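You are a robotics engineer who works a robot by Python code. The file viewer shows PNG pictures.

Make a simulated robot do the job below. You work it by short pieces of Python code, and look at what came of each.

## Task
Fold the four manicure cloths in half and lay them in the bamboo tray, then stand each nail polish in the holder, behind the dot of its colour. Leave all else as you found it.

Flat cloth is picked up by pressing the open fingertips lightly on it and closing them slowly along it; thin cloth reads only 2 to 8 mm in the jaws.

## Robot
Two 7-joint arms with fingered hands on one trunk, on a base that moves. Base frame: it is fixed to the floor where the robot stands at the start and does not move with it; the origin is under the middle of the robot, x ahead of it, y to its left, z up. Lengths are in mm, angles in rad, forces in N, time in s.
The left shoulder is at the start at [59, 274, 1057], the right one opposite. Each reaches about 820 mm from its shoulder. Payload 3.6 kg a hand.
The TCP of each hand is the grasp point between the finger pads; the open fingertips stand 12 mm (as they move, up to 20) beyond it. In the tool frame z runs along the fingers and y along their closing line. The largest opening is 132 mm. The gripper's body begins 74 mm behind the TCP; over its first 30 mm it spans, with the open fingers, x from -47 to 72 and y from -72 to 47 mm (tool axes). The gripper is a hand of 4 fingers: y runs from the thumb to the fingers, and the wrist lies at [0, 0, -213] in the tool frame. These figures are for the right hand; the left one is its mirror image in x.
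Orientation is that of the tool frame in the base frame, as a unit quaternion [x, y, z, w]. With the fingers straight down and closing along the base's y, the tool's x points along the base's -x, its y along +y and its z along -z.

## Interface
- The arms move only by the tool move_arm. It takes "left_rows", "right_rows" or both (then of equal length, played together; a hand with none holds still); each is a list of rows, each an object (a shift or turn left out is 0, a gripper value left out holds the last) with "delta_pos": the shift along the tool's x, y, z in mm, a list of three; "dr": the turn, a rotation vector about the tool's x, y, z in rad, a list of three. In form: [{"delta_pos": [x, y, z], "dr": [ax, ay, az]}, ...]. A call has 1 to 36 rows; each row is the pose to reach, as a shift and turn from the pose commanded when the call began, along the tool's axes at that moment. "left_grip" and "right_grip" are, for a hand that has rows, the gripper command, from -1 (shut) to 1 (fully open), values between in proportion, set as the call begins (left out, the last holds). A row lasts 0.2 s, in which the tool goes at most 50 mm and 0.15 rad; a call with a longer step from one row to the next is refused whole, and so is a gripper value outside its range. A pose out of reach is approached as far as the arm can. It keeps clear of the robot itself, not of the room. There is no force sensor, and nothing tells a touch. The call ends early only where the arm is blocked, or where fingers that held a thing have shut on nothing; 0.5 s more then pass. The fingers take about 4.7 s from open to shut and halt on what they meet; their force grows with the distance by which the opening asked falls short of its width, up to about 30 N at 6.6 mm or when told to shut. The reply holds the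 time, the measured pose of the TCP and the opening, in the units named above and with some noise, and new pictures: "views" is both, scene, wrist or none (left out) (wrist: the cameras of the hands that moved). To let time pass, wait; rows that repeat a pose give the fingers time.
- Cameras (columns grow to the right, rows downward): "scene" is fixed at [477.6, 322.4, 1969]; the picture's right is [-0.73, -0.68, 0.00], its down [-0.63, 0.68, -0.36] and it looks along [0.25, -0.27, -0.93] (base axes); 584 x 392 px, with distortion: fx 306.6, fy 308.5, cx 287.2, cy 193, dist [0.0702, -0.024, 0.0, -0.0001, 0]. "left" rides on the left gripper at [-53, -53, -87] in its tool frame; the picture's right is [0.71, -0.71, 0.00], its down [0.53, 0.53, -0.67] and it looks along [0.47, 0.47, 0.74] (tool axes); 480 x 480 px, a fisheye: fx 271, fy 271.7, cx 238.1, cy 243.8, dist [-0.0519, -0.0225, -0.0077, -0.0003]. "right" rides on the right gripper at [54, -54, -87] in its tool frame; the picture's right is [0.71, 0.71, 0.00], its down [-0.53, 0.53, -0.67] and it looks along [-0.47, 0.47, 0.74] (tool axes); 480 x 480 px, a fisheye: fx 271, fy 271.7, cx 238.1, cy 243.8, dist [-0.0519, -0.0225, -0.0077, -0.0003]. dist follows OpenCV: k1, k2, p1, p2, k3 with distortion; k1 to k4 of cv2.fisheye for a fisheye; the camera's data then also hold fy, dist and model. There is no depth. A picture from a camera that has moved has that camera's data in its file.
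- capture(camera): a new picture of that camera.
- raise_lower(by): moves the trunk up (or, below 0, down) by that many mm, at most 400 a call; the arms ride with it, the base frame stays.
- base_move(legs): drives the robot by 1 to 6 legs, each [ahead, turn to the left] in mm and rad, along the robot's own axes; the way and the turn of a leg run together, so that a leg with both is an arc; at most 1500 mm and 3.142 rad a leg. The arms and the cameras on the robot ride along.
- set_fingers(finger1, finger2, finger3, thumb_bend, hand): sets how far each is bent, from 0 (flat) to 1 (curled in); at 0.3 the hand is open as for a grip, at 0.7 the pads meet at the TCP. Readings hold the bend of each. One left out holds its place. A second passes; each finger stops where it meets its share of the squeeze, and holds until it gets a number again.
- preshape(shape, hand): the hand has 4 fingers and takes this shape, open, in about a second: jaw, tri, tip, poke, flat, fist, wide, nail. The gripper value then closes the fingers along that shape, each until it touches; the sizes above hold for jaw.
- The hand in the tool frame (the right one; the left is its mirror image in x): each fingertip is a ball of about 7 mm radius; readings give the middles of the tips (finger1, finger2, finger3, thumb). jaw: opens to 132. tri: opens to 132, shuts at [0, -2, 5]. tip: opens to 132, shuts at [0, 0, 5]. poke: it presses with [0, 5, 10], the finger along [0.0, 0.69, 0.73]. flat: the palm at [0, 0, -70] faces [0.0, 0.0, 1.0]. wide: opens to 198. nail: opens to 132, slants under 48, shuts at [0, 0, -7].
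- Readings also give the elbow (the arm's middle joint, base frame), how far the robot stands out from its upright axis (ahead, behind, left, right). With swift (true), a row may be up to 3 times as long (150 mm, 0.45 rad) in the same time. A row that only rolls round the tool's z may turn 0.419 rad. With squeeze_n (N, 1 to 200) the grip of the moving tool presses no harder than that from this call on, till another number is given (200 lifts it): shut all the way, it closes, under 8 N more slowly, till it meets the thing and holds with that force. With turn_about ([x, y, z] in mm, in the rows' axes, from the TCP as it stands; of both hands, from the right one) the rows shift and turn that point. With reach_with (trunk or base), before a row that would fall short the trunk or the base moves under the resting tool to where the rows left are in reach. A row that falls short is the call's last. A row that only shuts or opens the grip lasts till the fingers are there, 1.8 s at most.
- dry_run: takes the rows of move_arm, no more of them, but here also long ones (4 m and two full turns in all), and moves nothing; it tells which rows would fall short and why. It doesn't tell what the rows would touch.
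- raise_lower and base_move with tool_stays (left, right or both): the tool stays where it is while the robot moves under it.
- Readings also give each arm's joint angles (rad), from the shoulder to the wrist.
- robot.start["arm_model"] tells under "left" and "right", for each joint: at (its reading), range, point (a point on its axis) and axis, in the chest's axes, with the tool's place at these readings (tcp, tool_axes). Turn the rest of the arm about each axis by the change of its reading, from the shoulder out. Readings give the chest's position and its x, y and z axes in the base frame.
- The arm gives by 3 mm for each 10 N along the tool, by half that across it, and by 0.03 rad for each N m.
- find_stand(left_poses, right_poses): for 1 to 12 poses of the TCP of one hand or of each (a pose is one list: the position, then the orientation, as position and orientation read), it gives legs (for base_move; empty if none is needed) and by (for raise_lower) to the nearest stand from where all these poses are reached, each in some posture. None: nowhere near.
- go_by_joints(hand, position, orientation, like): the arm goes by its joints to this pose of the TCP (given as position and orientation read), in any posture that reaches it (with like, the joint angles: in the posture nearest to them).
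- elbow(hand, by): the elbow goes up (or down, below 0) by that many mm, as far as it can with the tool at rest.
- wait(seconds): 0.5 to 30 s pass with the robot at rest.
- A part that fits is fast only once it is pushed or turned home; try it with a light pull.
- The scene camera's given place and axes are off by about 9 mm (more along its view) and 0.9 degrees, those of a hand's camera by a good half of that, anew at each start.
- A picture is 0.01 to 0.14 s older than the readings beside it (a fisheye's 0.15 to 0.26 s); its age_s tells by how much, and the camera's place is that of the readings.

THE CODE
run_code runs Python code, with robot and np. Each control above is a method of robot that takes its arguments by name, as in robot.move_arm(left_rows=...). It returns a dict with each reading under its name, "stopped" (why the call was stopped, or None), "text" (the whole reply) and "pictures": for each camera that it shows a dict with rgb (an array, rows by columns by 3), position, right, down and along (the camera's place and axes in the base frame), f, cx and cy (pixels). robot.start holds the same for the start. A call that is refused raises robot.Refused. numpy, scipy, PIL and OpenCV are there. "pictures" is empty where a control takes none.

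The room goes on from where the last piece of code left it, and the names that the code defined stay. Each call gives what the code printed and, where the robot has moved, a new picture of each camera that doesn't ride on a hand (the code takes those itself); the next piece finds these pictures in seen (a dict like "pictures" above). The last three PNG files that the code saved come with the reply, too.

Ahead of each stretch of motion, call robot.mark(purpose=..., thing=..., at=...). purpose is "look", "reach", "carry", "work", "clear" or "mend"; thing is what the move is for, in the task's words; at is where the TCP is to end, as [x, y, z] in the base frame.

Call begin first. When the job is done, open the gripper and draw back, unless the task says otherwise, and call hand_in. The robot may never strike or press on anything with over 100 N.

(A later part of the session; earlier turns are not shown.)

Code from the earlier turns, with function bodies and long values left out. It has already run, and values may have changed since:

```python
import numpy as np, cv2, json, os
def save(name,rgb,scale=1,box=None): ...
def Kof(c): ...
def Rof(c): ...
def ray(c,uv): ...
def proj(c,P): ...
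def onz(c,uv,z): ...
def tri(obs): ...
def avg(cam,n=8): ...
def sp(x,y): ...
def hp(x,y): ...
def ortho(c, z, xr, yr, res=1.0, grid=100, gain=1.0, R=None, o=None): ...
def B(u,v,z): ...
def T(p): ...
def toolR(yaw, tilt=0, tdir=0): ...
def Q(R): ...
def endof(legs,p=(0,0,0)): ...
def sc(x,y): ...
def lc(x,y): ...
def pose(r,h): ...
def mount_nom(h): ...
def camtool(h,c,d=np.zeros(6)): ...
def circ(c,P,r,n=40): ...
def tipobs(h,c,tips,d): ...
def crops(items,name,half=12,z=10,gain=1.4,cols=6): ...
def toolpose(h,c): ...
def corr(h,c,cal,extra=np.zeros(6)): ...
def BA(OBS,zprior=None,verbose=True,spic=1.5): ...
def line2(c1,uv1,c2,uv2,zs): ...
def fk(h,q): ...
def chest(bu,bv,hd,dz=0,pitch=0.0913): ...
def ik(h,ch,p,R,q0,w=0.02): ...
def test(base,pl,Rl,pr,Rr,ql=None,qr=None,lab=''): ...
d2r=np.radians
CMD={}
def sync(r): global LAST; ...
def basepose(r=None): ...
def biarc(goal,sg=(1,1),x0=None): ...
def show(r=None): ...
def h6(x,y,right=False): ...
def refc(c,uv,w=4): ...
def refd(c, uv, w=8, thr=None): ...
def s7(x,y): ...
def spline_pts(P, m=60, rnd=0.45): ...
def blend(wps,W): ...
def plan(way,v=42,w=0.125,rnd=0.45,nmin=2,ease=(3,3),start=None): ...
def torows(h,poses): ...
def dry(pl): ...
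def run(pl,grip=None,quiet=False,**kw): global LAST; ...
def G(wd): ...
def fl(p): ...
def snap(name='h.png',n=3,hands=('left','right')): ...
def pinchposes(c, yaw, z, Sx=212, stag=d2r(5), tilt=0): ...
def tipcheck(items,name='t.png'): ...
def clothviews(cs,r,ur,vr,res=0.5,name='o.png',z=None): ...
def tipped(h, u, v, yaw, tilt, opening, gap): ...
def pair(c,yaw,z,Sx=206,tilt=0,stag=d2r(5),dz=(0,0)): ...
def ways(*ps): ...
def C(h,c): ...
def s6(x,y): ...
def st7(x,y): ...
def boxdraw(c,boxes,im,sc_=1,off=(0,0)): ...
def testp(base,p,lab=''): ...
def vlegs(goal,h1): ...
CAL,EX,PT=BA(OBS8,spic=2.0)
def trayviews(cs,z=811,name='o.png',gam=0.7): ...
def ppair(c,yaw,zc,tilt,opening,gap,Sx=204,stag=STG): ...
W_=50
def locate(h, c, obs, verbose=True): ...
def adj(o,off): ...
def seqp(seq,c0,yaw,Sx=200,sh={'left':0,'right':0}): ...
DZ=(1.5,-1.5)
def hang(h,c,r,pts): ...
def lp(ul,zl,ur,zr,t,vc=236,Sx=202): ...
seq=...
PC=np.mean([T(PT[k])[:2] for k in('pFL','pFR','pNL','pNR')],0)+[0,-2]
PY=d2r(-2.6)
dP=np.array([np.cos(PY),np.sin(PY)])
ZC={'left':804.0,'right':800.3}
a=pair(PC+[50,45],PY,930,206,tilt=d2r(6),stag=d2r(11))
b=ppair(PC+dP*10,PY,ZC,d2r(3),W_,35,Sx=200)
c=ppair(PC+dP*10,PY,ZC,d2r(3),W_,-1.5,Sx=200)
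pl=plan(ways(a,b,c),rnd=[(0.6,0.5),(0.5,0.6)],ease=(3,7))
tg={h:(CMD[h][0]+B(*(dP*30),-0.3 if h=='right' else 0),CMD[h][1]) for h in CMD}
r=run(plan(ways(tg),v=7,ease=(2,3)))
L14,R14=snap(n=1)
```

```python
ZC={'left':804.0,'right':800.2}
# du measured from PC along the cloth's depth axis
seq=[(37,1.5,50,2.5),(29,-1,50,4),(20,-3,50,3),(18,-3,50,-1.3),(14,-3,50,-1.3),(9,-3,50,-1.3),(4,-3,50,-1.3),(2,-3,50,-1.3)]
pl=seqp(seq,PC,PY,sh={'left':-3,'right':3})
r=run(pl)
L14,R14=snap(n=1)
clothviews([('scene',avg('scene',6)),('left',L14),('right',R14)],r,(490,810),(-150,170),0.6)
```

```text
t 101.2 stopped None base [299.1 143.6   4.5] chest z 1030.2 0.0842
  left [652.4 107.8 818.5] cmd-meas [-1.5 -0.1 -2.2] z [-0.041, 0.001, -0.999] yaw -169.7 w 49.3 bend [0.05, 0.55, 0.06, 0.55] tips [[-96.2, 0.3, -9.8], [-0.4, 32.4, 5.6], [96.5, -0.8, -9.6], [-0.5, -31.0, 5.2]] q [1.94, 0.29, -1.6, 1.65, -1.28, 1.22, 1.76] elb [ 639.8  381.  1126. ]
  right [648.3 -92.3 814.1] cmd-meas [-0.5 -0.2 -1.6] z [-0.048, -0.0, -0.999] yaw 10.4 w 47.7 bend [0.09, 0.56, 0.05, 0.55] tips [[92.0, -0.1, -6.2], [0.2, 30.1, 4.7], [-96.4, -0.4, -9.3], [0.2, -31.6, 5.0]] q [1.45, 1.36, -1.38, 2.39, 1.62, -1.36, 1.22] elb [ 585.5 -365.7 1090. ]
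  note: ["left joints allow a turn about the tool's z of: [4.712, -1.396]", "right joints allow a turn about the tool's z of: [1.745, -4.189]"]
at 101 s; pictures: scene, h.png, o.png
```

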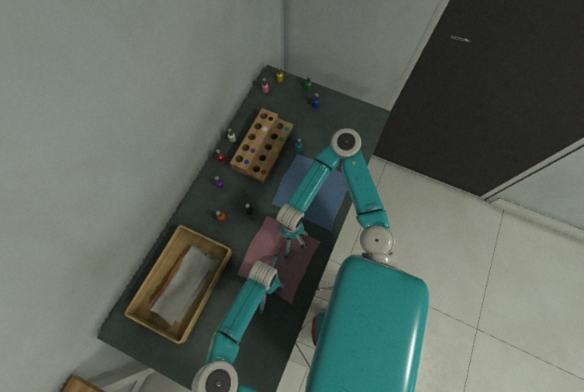

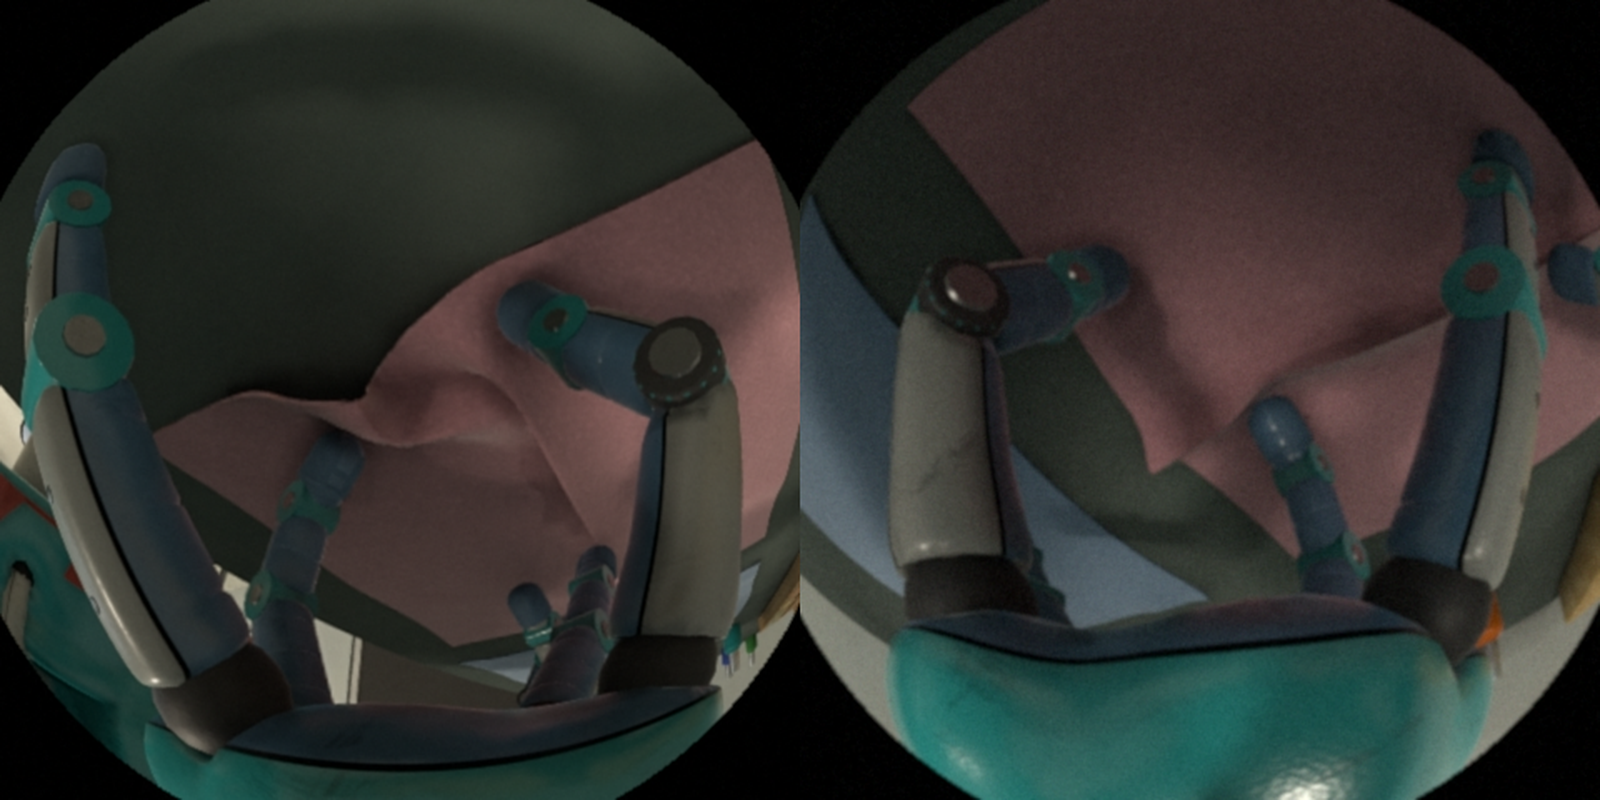

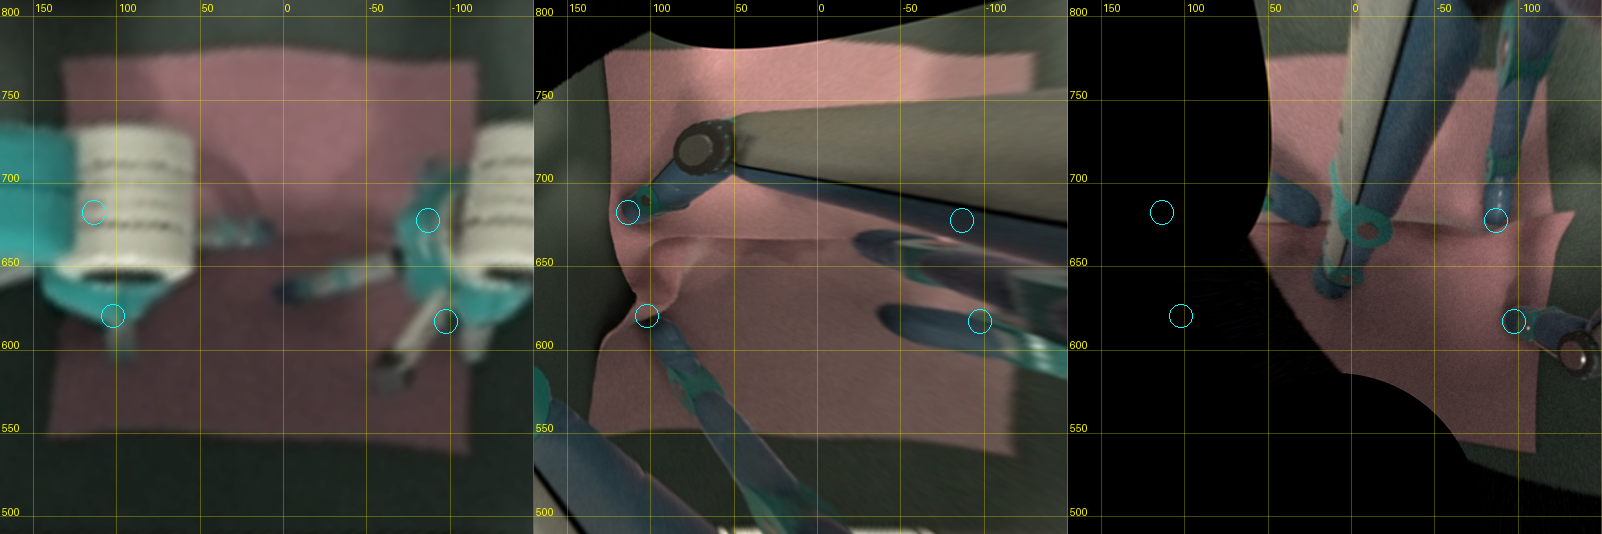

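```python
robot.mark(purpose='mend',thing='pink manicure cloth',at=fl(B(*(PC+[-6,0]),817)))
def seqp2(seqL,seqR,c0,yaw,Sx=200):
    a=seqp(seqL,c0,yaw,Sx);b=seqp(seqR,c0,yaw,Sx);return {'left':a['left'],'right':b['right']}
def mk(u0,pull,uend):
    s=[(u0-2,-1.5,50,2.5),(u0-6,1.5,50,3),(u0-9,3,50,1),(u0-10,3,50,-1.8)]
    s+=[(u0-10-pull*f,3,50,-1.8) for f in(0.12,0.35,0.62,0.87,1)]
    e=u0-10-pull
    s+=[(e+3,2,50,3),(e+(uend-e)*.45,0.7,45,5),(e+(uend-e)*.85,0,40,5),(uend,0,38,5)]
    return s
pl=seqp2(mk(-1,40,-8),mk(5,35,-4),PC,PY)
if dry(pl):
    r=run(pl)
    L14,R14=snap(n=1)
    clothviews([('scene',avg('scene',6)),('left',L14),('right',R14)],r,(480,800),(-150,170),0.6)
```

```text
dry 13 ['right hand would fall short: row 6, 7, 8, 9, 10 (row 6: joint 4 at its end (1 is at the shoulder); short by 6.0 mm and 0.0 rad; another posture of the arm reaches the last pose; with reach_with the robot looks for a place from which the rows are in reach)', 'left fingertips at the last pose, as now bent (base frame): [[540.0, 377.0, 831.0], [556.0, 277.0, 816.0], [628.0, 207.0, 830.0], [611.0, 306.0, 816.0]]']
at 101 s; pictures: scene
```

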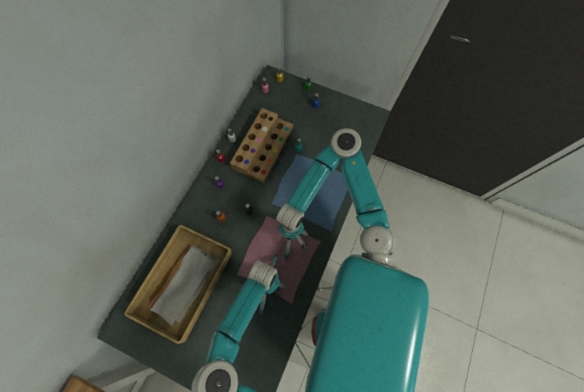

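```python
def mk(u0,pull,uend):
    s=[(u0+pull*f,-3,50,-1.6) for f in(0.1,0.3,0.55,0.8,0.95,1)]
    e=u0+pull
    s+=[(e-1,-2,50,3),(e+(uend-e)*.5,-0.7,45,5),(uend,0,40,5),(uend,0,40,5)]
    return s
pl=seqp2(mk(-1,41,30),mk(5,35,29),PC,PY)
robot.mark(purpose='mend',thing='pink manicure cloth',at=fl(B(*(PC+[30,0]),817)))
if dry(pl):
    r=run(pl)
    L14,R14=snap(n=1)
    clothviews([('scene',avg('scene',6)),('left',L14),('right',R14)],r,(510,830),(-150,170),0.6)
```

```text
dry 10 ok
t 103.7 stopped None base [299.2 143.6   4.5] chest z 1028.0 0.0858
  left [682.7 106.6 821.6] cmd-meas [-0.8 -0.4 -0.6] z [0.001, -0.001, -1.0] yaw -169.5 w 49.9 bend [0.05, 0.55, 0.06, 0.55] tips [[-96.2, 0.3, -9.8], [-0.4, 32.4, 5.6], [96.5, -0.8, -9.6], [-0.2, -30.9, 5.7]] q [1.95, 0.29, -1.61, 1.58, -1.29, 1.23, 1.71] elb [ 640.2  378.8 1125.2]
  right [671.6 -93.6 817.8] cmd-meas [ 0.2  0.1 -0.6] z [-0.003, 0.0, -1.0] yaw 10.4 w 49.9 bend [0.09, 0.54, 0.05, 0.55] tips [[92.0, -0.1, -6.2], [0.2, 32.4, 4.8], [-96.4, -0.4, -9.3], [0.2, -31.6, 5.0]] q [1.49, 1.36, -1.41, 2.34, 1.61, -1.35, 1.19] elb [ 586.1 -363.9 1095. ]
  note: ["left joints allow a turn about the tool's z of: [4.712, -1.396]", "right joints allow a turn about the tool's z of: [1.745, -4.189]"]
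at 104 s; pictures: scene, h.png, o.png
```

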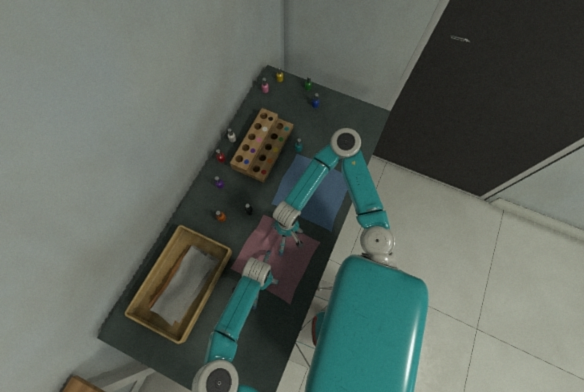

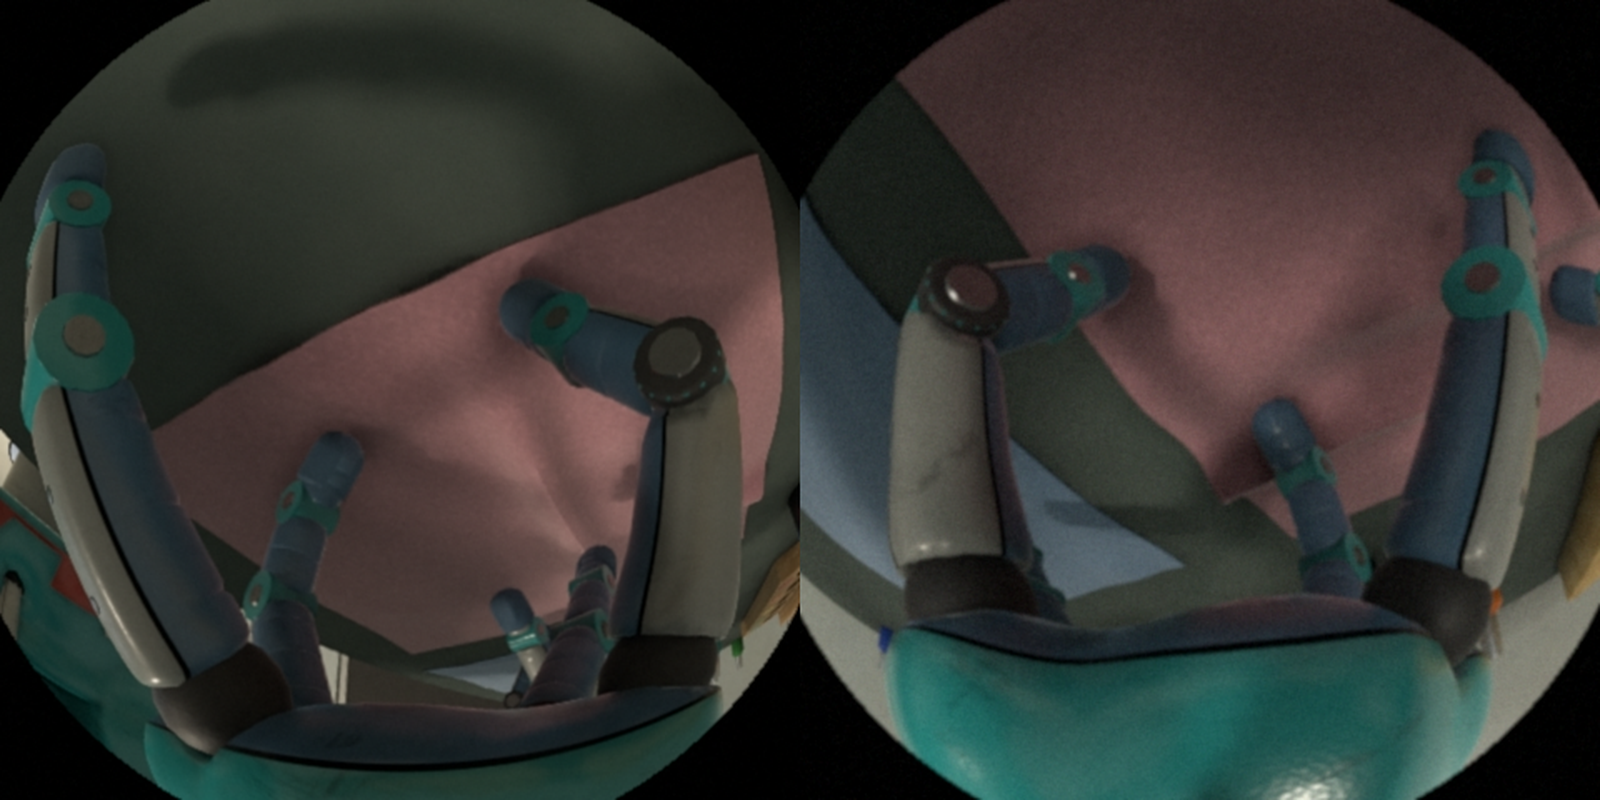

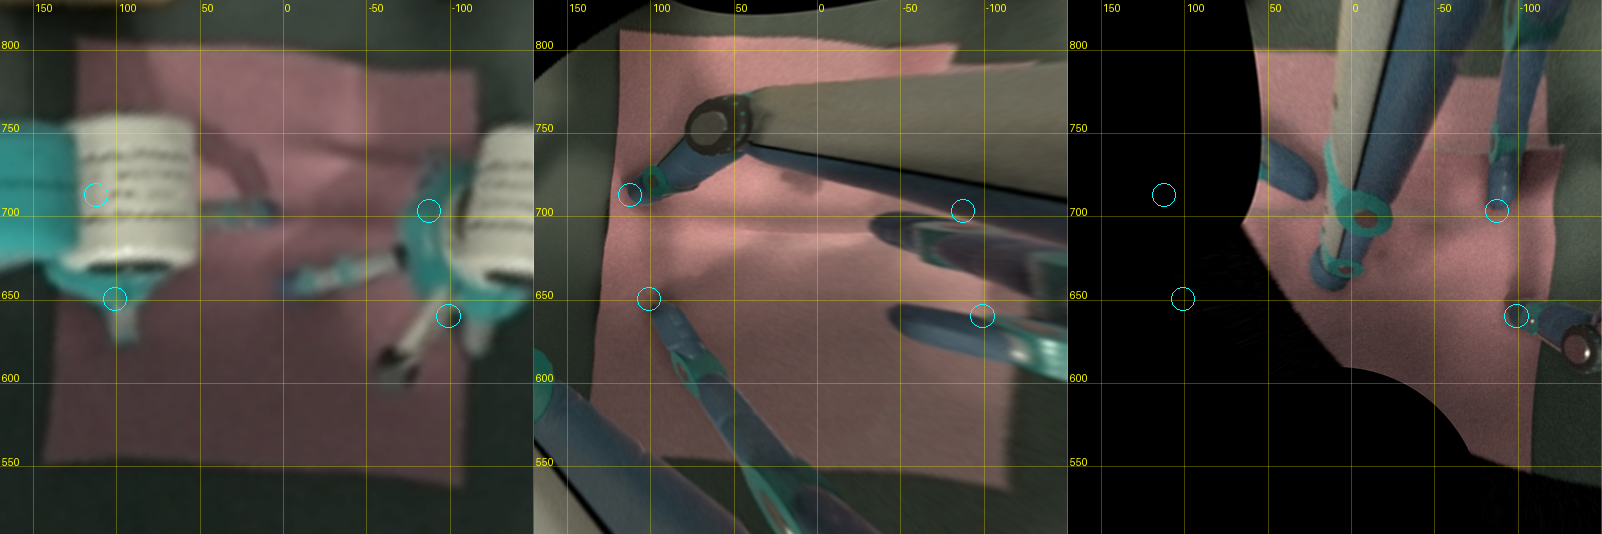

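```python
robot.mark(purpose='work',thing='pink manicure cloth',at=fl(B(*(PC+[30,0]),815)))
tg={'left':CMD['left'][0]+B(-1.5,0,0),'right':CMD['right'][0]+B(-1.5,0,0)};tg['left'][2]=815.3;tg['right'][2]=811.0
r=run(plan({h:[(tg[h],CMD[h][1])] for h in tg},v=4,ease=(1,2)))
r=run({h:[CMD[h]]*2 for h in CMD},grip=-1,squeeze_n=4)
L14,R14=snap(n=1)
clothviews([('scene',avg('scene',6)),('left',L14),('right',R14)],r,(510,830),(-150,170),0.6)
```

```text
t 104.8 stopped None base [299.1 143.6   4.5] chest z 1028.1 0.0855
  left [681.2 106.5 816.6] cmd-meas [-0.8 -0.3 -1.3] z [0.004, -0.002, -1.0] yaw -169.5 w 51.8 bend [0.05, 0.55, 0.06, 0.54] tips [[-96.2, 0.3, -9.8], [-0.4, 32.4, 5.6], [96.5, -0.8, -9.6], [-0.4, -31.7, 4.7]] q [1.94, 0.28, -1.62, 1.58, -1.3, 1.22, 1.72] elb [ 640.1  379.  1123. ]
  right [670.5 -93.7 812.9] cmd-meas [-0.2  0.2 -1.9] z [0.0, 0.003, -1.0] yaw 10.4 w 50.2 bend [0.09, 0.55, 0.05, 0.55] tips [[92.0, -0.1, -6.2], [0.2, 32.4, 4.8], [-96.4, -0.4, -9.3], [0.2, -31.6, 5.0]] q [1.48, 1.36, -1.42, 2.34, 1.59, -1.34, 1.2] elb [ 586.9 -364.1 1091.8]
  note: ["left joints allow a turn about the tool's z of: [4.712, -1.396]", "right joints allow a turn about the tool's z of: [1.745, -4.189]"]
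t 106.9 stopped None base [299.1 143.6   4.5] chest z 1028.1 0.0858
  left [681.6 106.2 816.2] cmd-meas [-1.2 -0.  -0.9] z [0.004, -0.002, -1.0] yaw -169.5 w 35.2 bend [0.14, 0.68, 0.14, 0.56] tips [[-88.8, -0.2, -3.0], [0.0, 12.3, 2.2], [88.4, 0.1, -3.7], [-0.1, -27.4, 3.4]] q [1.94, 0.28, -1.62, 1.58, -1.3, 1.22, 1.72] elb [ 641.1  378.7 1122.1]
  right [670.4 -94.  811.7] cmd-meas [-0.1  0.5 -0.7] z [-0.001, 0.001, -1.0] yaw 10.4 w 22.4 bend [0.13, 0.63, 0.15, 0.68] tips [[88.9, 0.3, -2.7], [0.0, 21.3, 2.3], [-87.0, -0.5, -2.2], [0.1, -7.0, 2.9]] q [1.48, 1.36, -1.42, 2.34, 1.59, -1.34, 1.19] elb [ 586.9 -364.1 1091.8]
  note: ["left joints allow a turn about the tool's z of: [4.712, -1.396]", "right joints allow a turn about the tool's z of: [1.745, -4.189]"]
at 108 s; pictures: scene, h.png, o.png
```

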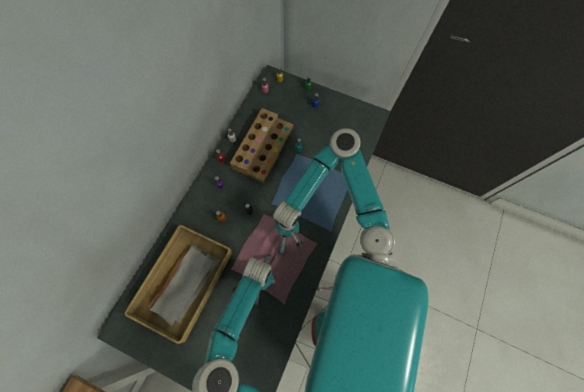

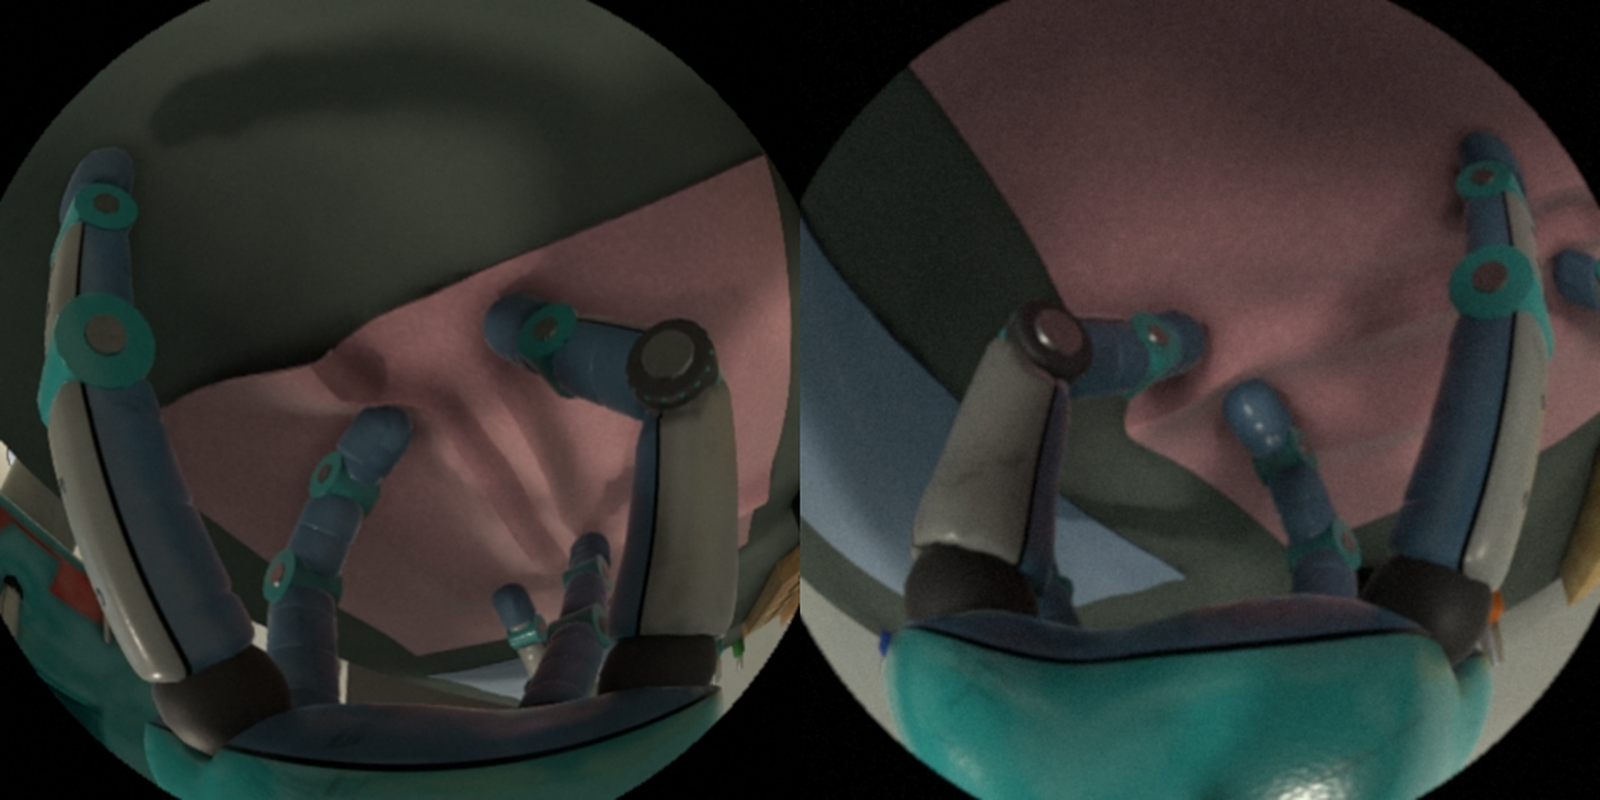

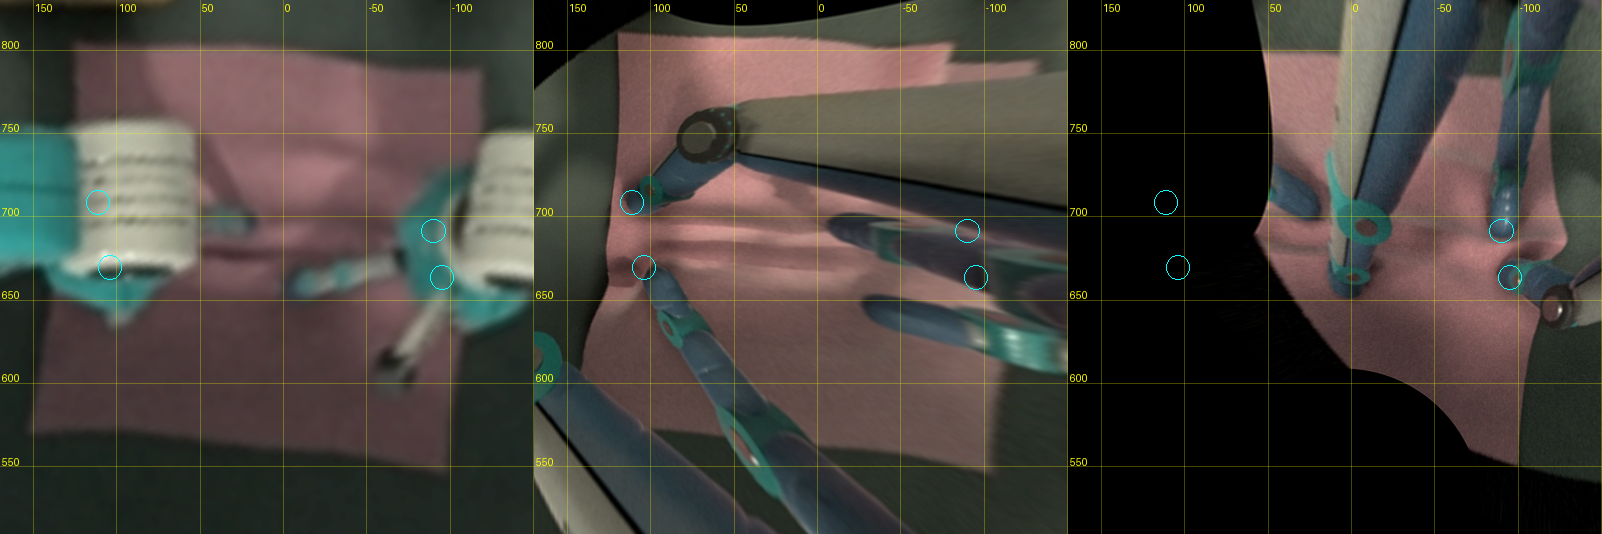

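```python
r=robot.wait(seconds=1.5);LAST=r;show(r)
L14,R14=snap(n=1)
clothviews([('scene',avg('scene',6)),('left',L14),('right',R14)],r,(510,830),(-150,170),0.6)
```

```text
t 109.0 stopped None base [299.1 143.6   4.5] chest z 1028.1 0.0857
  left [680.8 105.9 816.2] cmd-meas [-0.4  0.3 -0.9] z [0.001, -0.001, -1.0] yaw -169.5 w 27.5 bend [0.2, 0.7, 0.2, 0.58] tips [[-83.5, 0.3, 0.4], [-0.2, 10.0, 2.9], [82.8, -0.5, 0.2], [-0.6, -23.0, 3.7]] q [1.94, 0.28, -1.62, 1.58, -1.3, 1.22, 1.72] elb [ 640.7  377.7 1122. ]
  right [670.5 -94.  812. ] cmd-meas [-0.2  0.5 -1. ] z [-0.001, 0.001, -1.0] yaw 10.4 w 11.8 bend [0.2, 0.66, 0.2, 0.71] tips [[83.2, -0.2, 0.2], [-0.2, 15.5, 3.0], [-82.7, -0.5, -0.2], [-0.2, -2.5, 2.8]] q [1.48, 1.36, -1.42, 2.34, 1.59, -1.34, 1.19] elb [ 586.9 -364.1 1091.8]
at 109 s; pictures: scene, h.png, o.png
```

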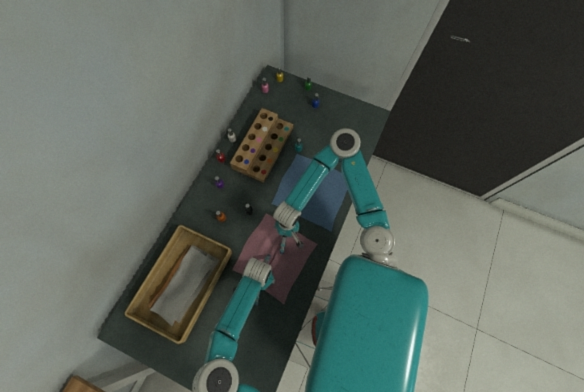

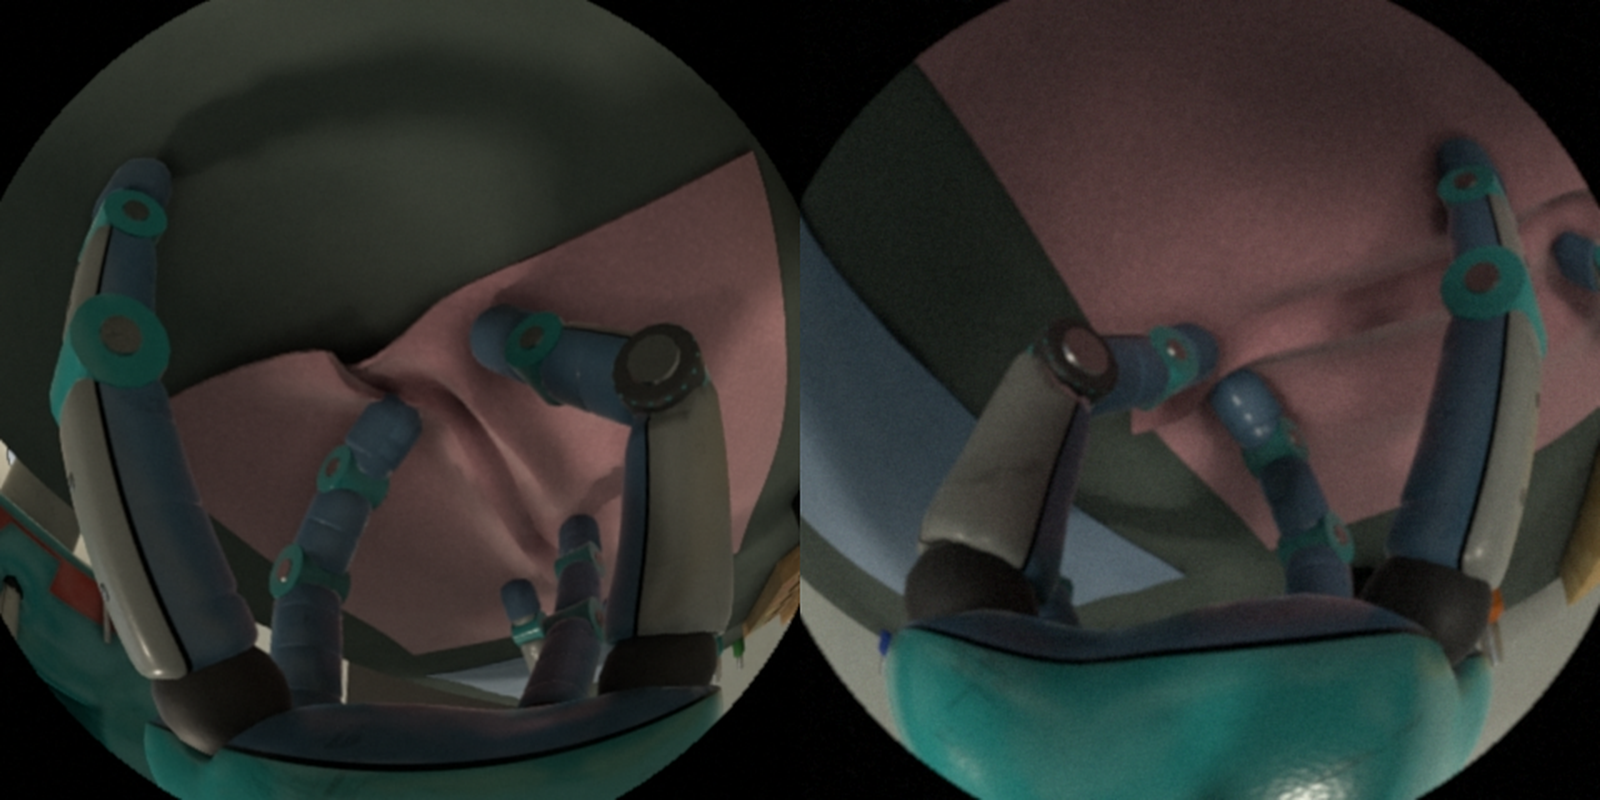

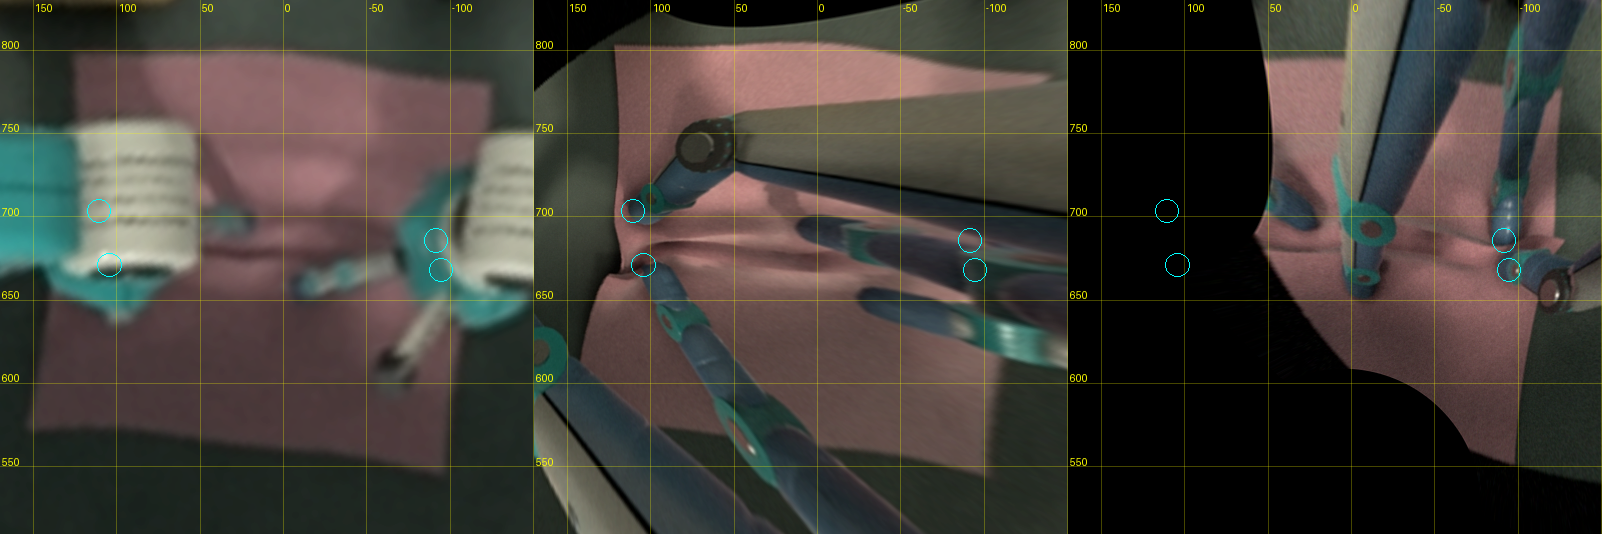

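```python
pl={'left':[(CMD['left'][0]+B(2,0,0.5),CMD['left'][1])]+[(CMD['left'][0]+B(4,0,1),CMD['left'][1])]*5,'right':[(CMD['right'][0]+B(1,0,0.5),CMD['right'][1])]+[(CMD['right'][0]+B(3,0,1),CMD['right'][1])]*5}
r=run(pl,squeeze_n=10)
L14,R14=snap(n=1)
clothviews([('scene',avg('scene',6)),('left',L14),('right',R14)],r,(510,830),(-150,170),0.6)
```

```text
t 111.2 stopped None base [299.1 143.6   4.5] chest z 1028.1 0.0856
  left [684.2 105.9 817.2] cmd-meas [ 0.1  0.3 -0.9] z [0.001, -0.001, -1.0] yaw -169.5 w 14.4 bend [0.28, 0.74, 0.27, 0.63] tips [[-75.1, -0.2, 3.6], [0.5, 1.1, 0.3], [75.7, 0.6, 3.8], [0.2, -15.3, 2.7]] q [1.94, 0.28, -1.61, 1.57, -1.3, 1.23, 1.7] elb [ 640.7  377.7 1122. ]
  right [673.1 -93.9 812. ] cmd-meas [0.2 0.3 0. ] z [-0.003, 0.0, -1.0] yaw 10.4 w 9.3 bend [0.28, 0.68, 0.27, 0.7] tips [[74.9, -0.4, 3.6], [0.3, 12.9, 2.9], [-75.8, -0.1, 4.1], [-0.3, 0.1, 2.6]] q [1.48, 1.36, -1.42, 2.33, 1.59, -1.34, 1.19] elb [ 588.5 -362.5 1092.1]
  note: ["left joints allow a turn about the tool's z of: [4.712, -1.396]", "right joints allow a turn about the tool's z of: [1.745, -4.189]"]
at 111 s; pictures: scene, h.png, o.png
```

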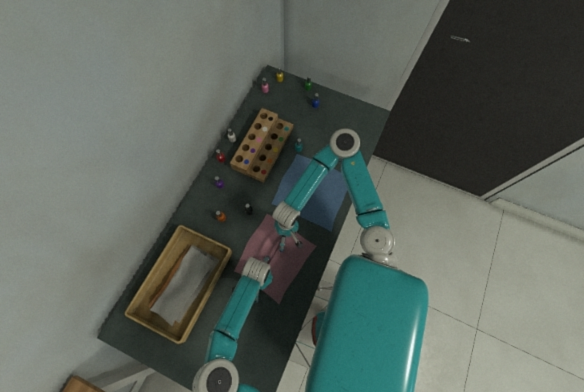

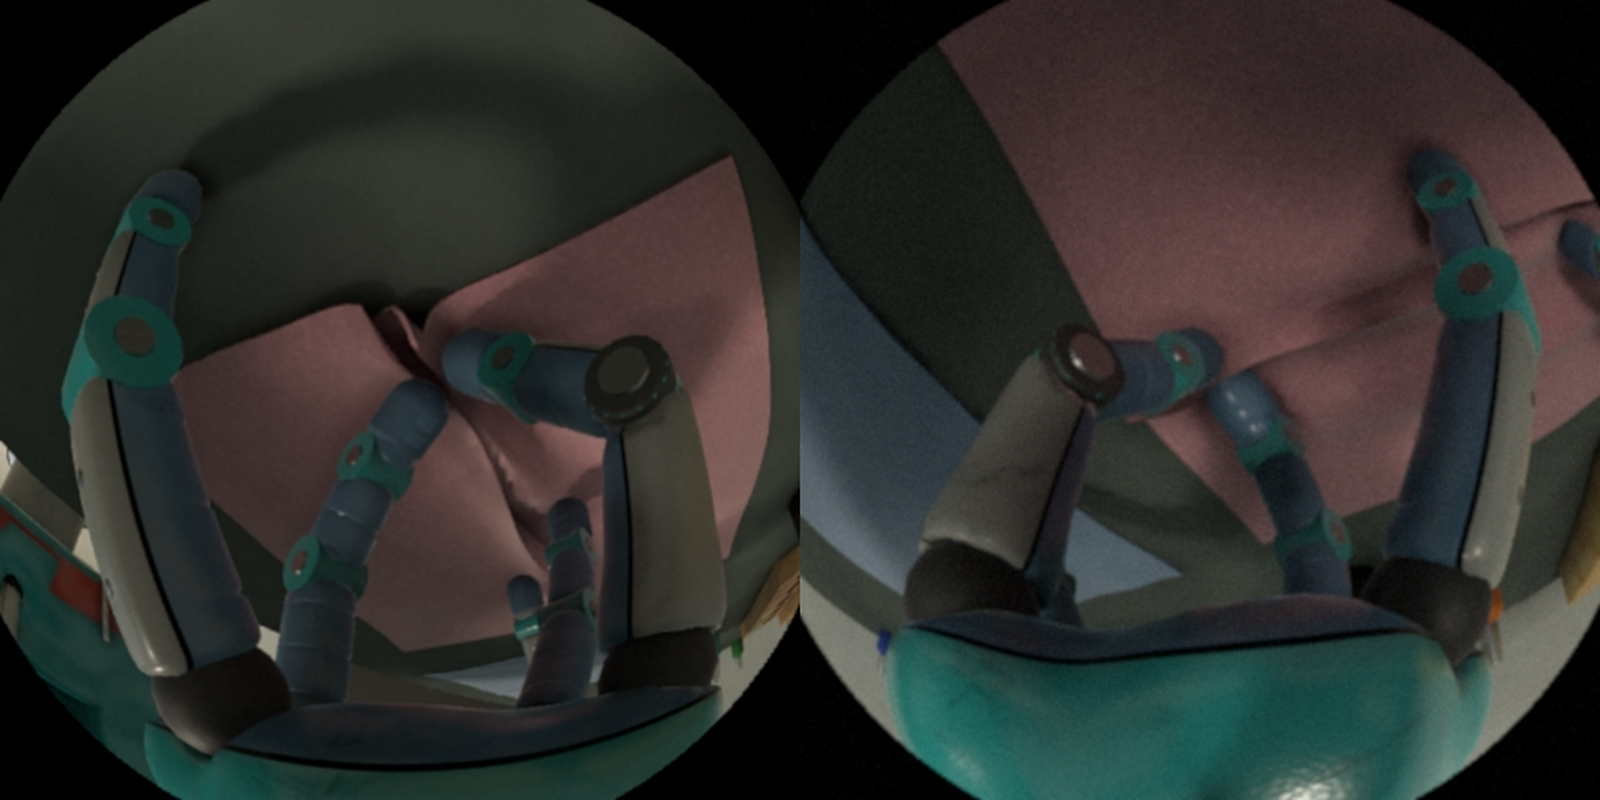

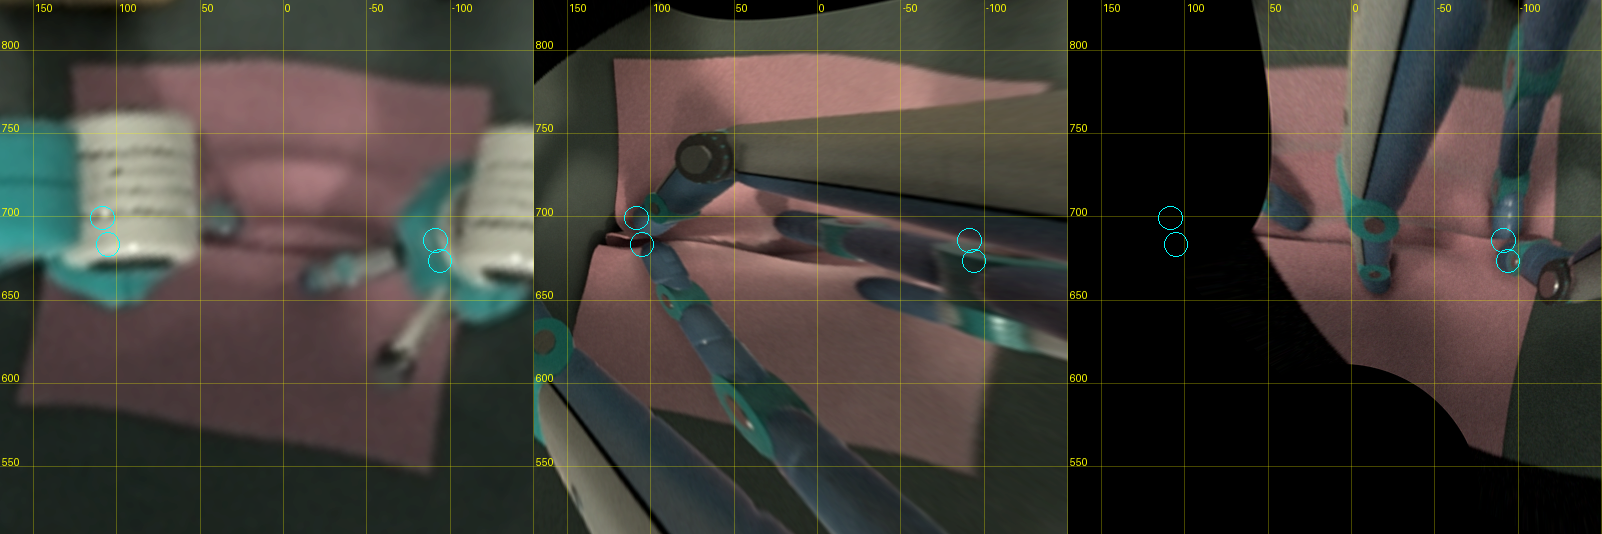

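```python
robot.mark(purpose='mend',thing='pink manicure cloth',at=fl(B(*(PC+[-8,0]),817)))
ZC={'left':804.0,'right':800.4}
def mk(u0,pull):
    s=[(u0,0.5,20,3),(u0,1,25,5),(u0,1.5,30,6),(u0,2,35,6),(u0,2.5,40,6),(u0,3,45,5),(u0,3,50,3),(u0,3,50,0),(u0-1,3,50,-2.0)]
    s+=[(u0-1-pull*f,3,50,-2.0) for f in(0.08,0.22,0.4,0.6,0.78,0.92,1)]
    return s
pl=seqp2(mk(35,58),mk(36,42),PC,PY)
if dry(pl):
    r=run(pl,grip=G(50))
    L14,R14=snap(n=1)
    clothviews([('scene',avg('scene',6)),('left',L14),('right',R14)],r,(490,810),(-150,170),0.6)
```

```text
dry 16 ok
t 114.8 stopped None base [299.1 143.6   4.5] chest z 1028.1 0.0858
  left [629.5 108.8 817.7] cmd-meas [-1.5 -0.2 -2.1] z [0.055, -0.007, -0.998] yaw -169.4 w 50.6 bend [0.06, 0.55, 0.06, 0.55] tips [[-94.7, 0.1, -8.2], [-0.9, 31.0, 4.8], [96.2, 0.0, -8.9], [0.0, -32.0, 5.7]] q [2.0, 0.3, -1.62, 1.81, -1.38, 1.16, 1.96] elb [ 635.4  377.3 1141.8]
  right [637.4 -91.3 814. ] cmd-meas [-1.6 -0.6 -2. ] z [0.054, -0.0, -0.999] yaw 10.4 w 50.2 bend [0.05, 0.55, 0.06, 0.54] tips [[95.4, 1.0, -9.1], [0.3, 31.0, 4.9], [-94.7, 0.3, -9.0], [-0.1, -32.5, 5.2]] q [1.47, 1.39, -1.4, 2.51, 1.5, -1.34, 1.34] elb [ 579.  -370.  1093.1]
  note: ["left joints allow a turn about the tool's z of: [4.887, -1.047]", "right joints allow a turn about the tool's z of: [1.571, -4.363]"]
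at 115 s; pictures: scene, h.png, o.png
```

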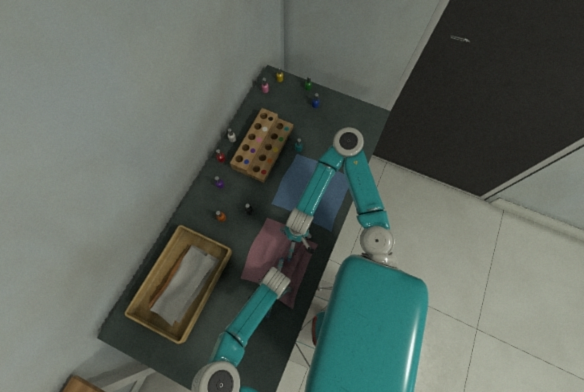

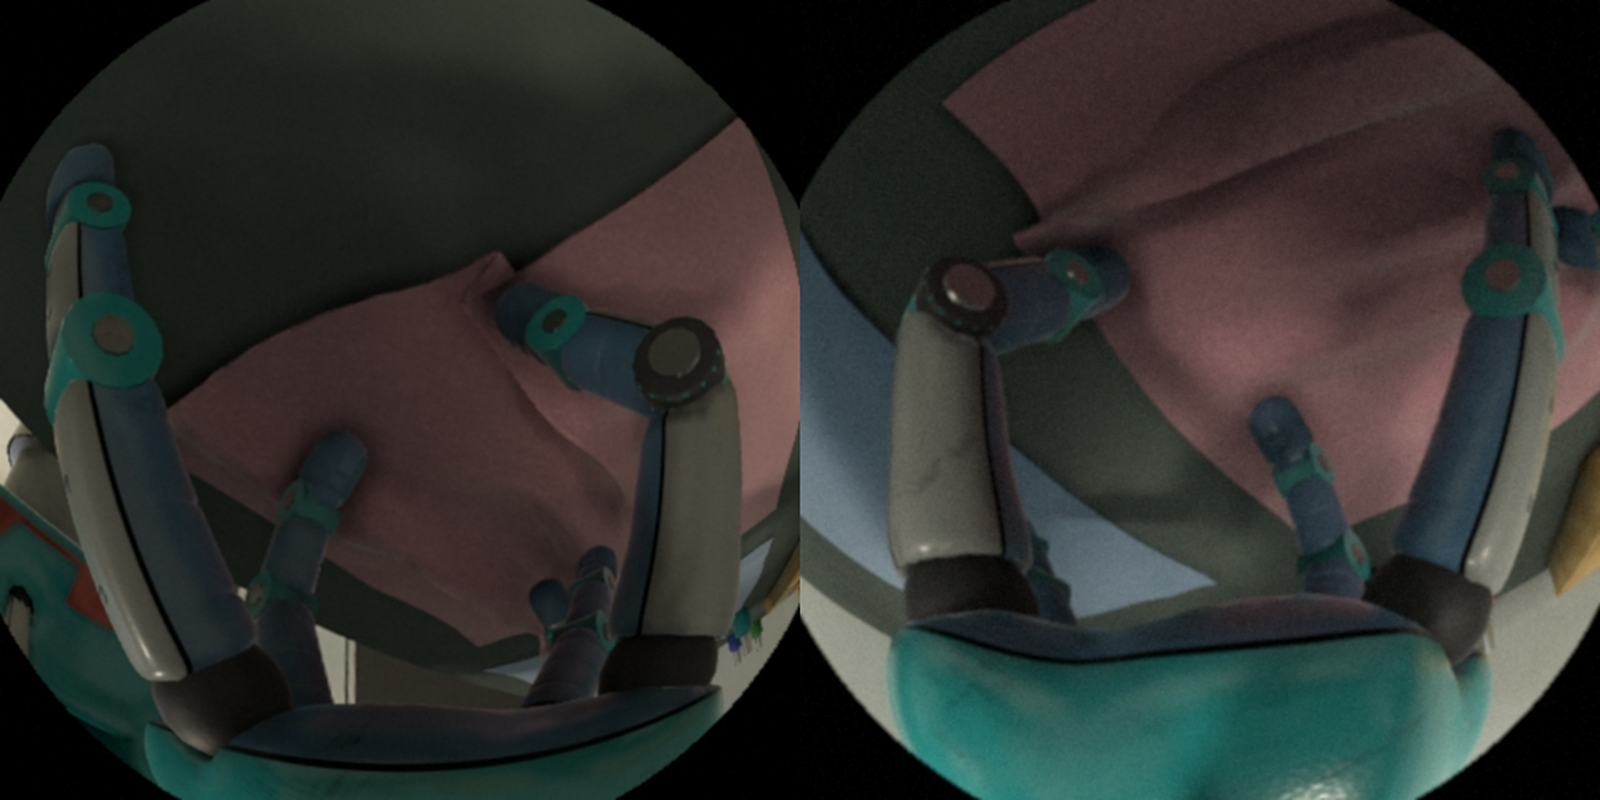

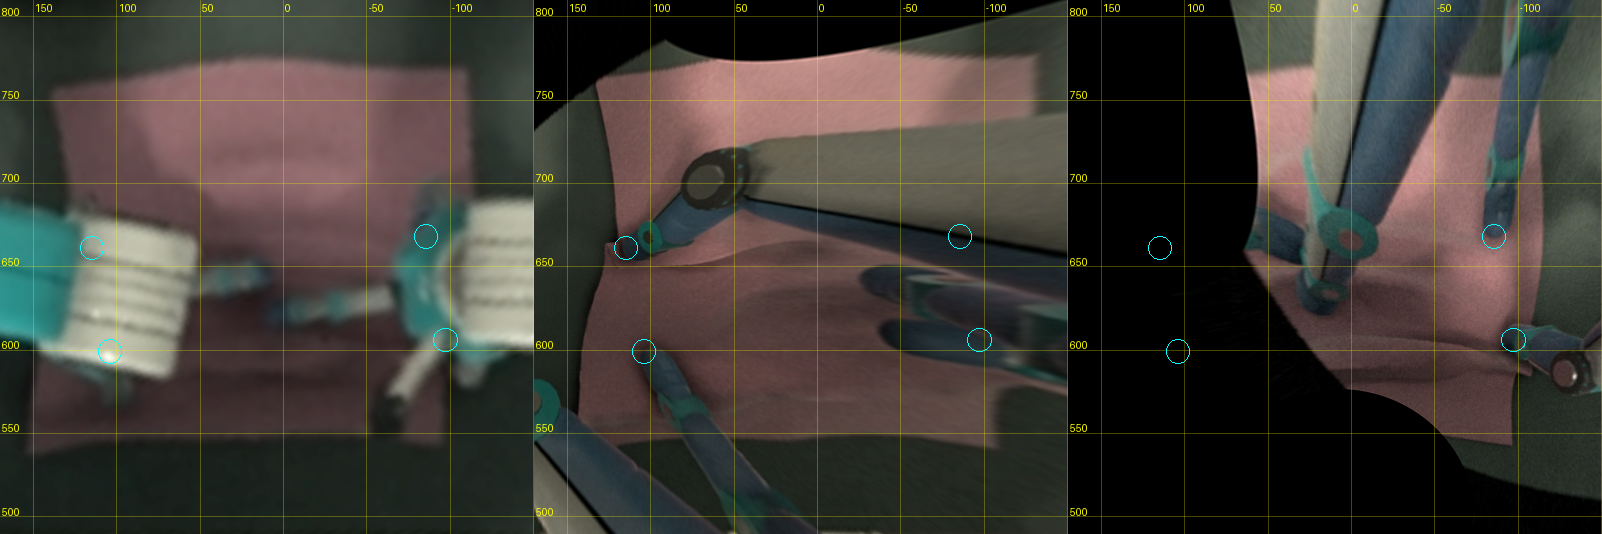

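```python
def mk(u0,ue,pull,uend):
    s=[(u0+1,2,50,6),(u0+12,1,50,14),(u0+(ue-u0)*.45,-0.5,50,16),(u0+(ue-u0)*.8,-2,50,14),(ue-3,-3,50,7),(ue,-3,50,1),(ue+1,-3,50,-1.6)]
    s+=[(ue+1+pull*f,-3,50,-1.6) for f in(0.12,0.35,0.62,0.87,1)]
    e=ue+1+pull
    s+=[(e-2,-2,50,5),(e-15,-1,50,12),(e+(uend-e)*.5,0.5,50,14),(e+(uend-e)*.82,2,50,12),(uend+2,3,50,7),(uend,3,50,5)]
    return s
o={h:float((T(CMD[h][0])[:2]-PC)@dP) for h in CMD};print(o,PC)
pl=seqp2(mk(o['left'],717-652,29,658-652),mk(o['right'],727-643,18,655-643),PC,PY)
print([T(p).round().tolist() for p,R in pl['left']][8:13])
if dry(pl):
    r=run(pl)
    L14,R14=snap(n=1)
    clothviews([('scene',avg('scene',6)),('left',L14),('right',R14)],r,(500,820),(-150,170),0.6)
```

```text
{'left': -24.00000000000003, 'right': -6.999999999999984} [647.4   7.7]
[[728.0, 104.0, 816.0], [736.0, 104.0, 816.0], [743.0, 103.0, 816.0], [747.0, 103.0, 816.0], [745.0, 103.0, 822.0]]
dry 18 ok
t 119.1 stopped None base [299.1 143.6   4.5] chest z 1031.6 0.0834
  left [658.  107.  822.3] cmd-meas [-0.1  0.3  0.3] z [0.052, -0.002, -0.999] yaw -169.5 w 51.2 bend [0.08, 0.55, 0.05, 0.54] tips [[-93.0, -0.1, -7.5], [-0.9, 31.0, 4.8], [97.0, 0.2, -9.9], [0.0, -32.0, 5.7]] q [1.98, 0.29, -1.62, 1.7, -1.36, 1.19, 1.85] elb [ 636.8  377.9 1138.1]
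  right [655.  -92.6 819.6] cmd-meas [-0.2 -0.1 -0.6] z [0.057, -0.0, -0.998] yaw 10.5 w 51.2 bend [0.05, 0.55, 0.06, 0.55] tips [[95.4, 1.0, -9.1], [-0.6, 31.6, 4.9], [-95.0, -0.7, -7.4], [-0.1, -32.5, 5.2]] q [1.45, 1.38, -1.38, 2.44, 1.52, -1.35, 1.28] elb [ 580.3 -368.3 1094. ]
  note: ["left joints allow a turn about the tool's z of: [4.887, -1.222]", "right joints allow a turn about the tool's z of: [1.571, -4.189]"]
at 119 s; pictures: scene, h.png, o.png
```

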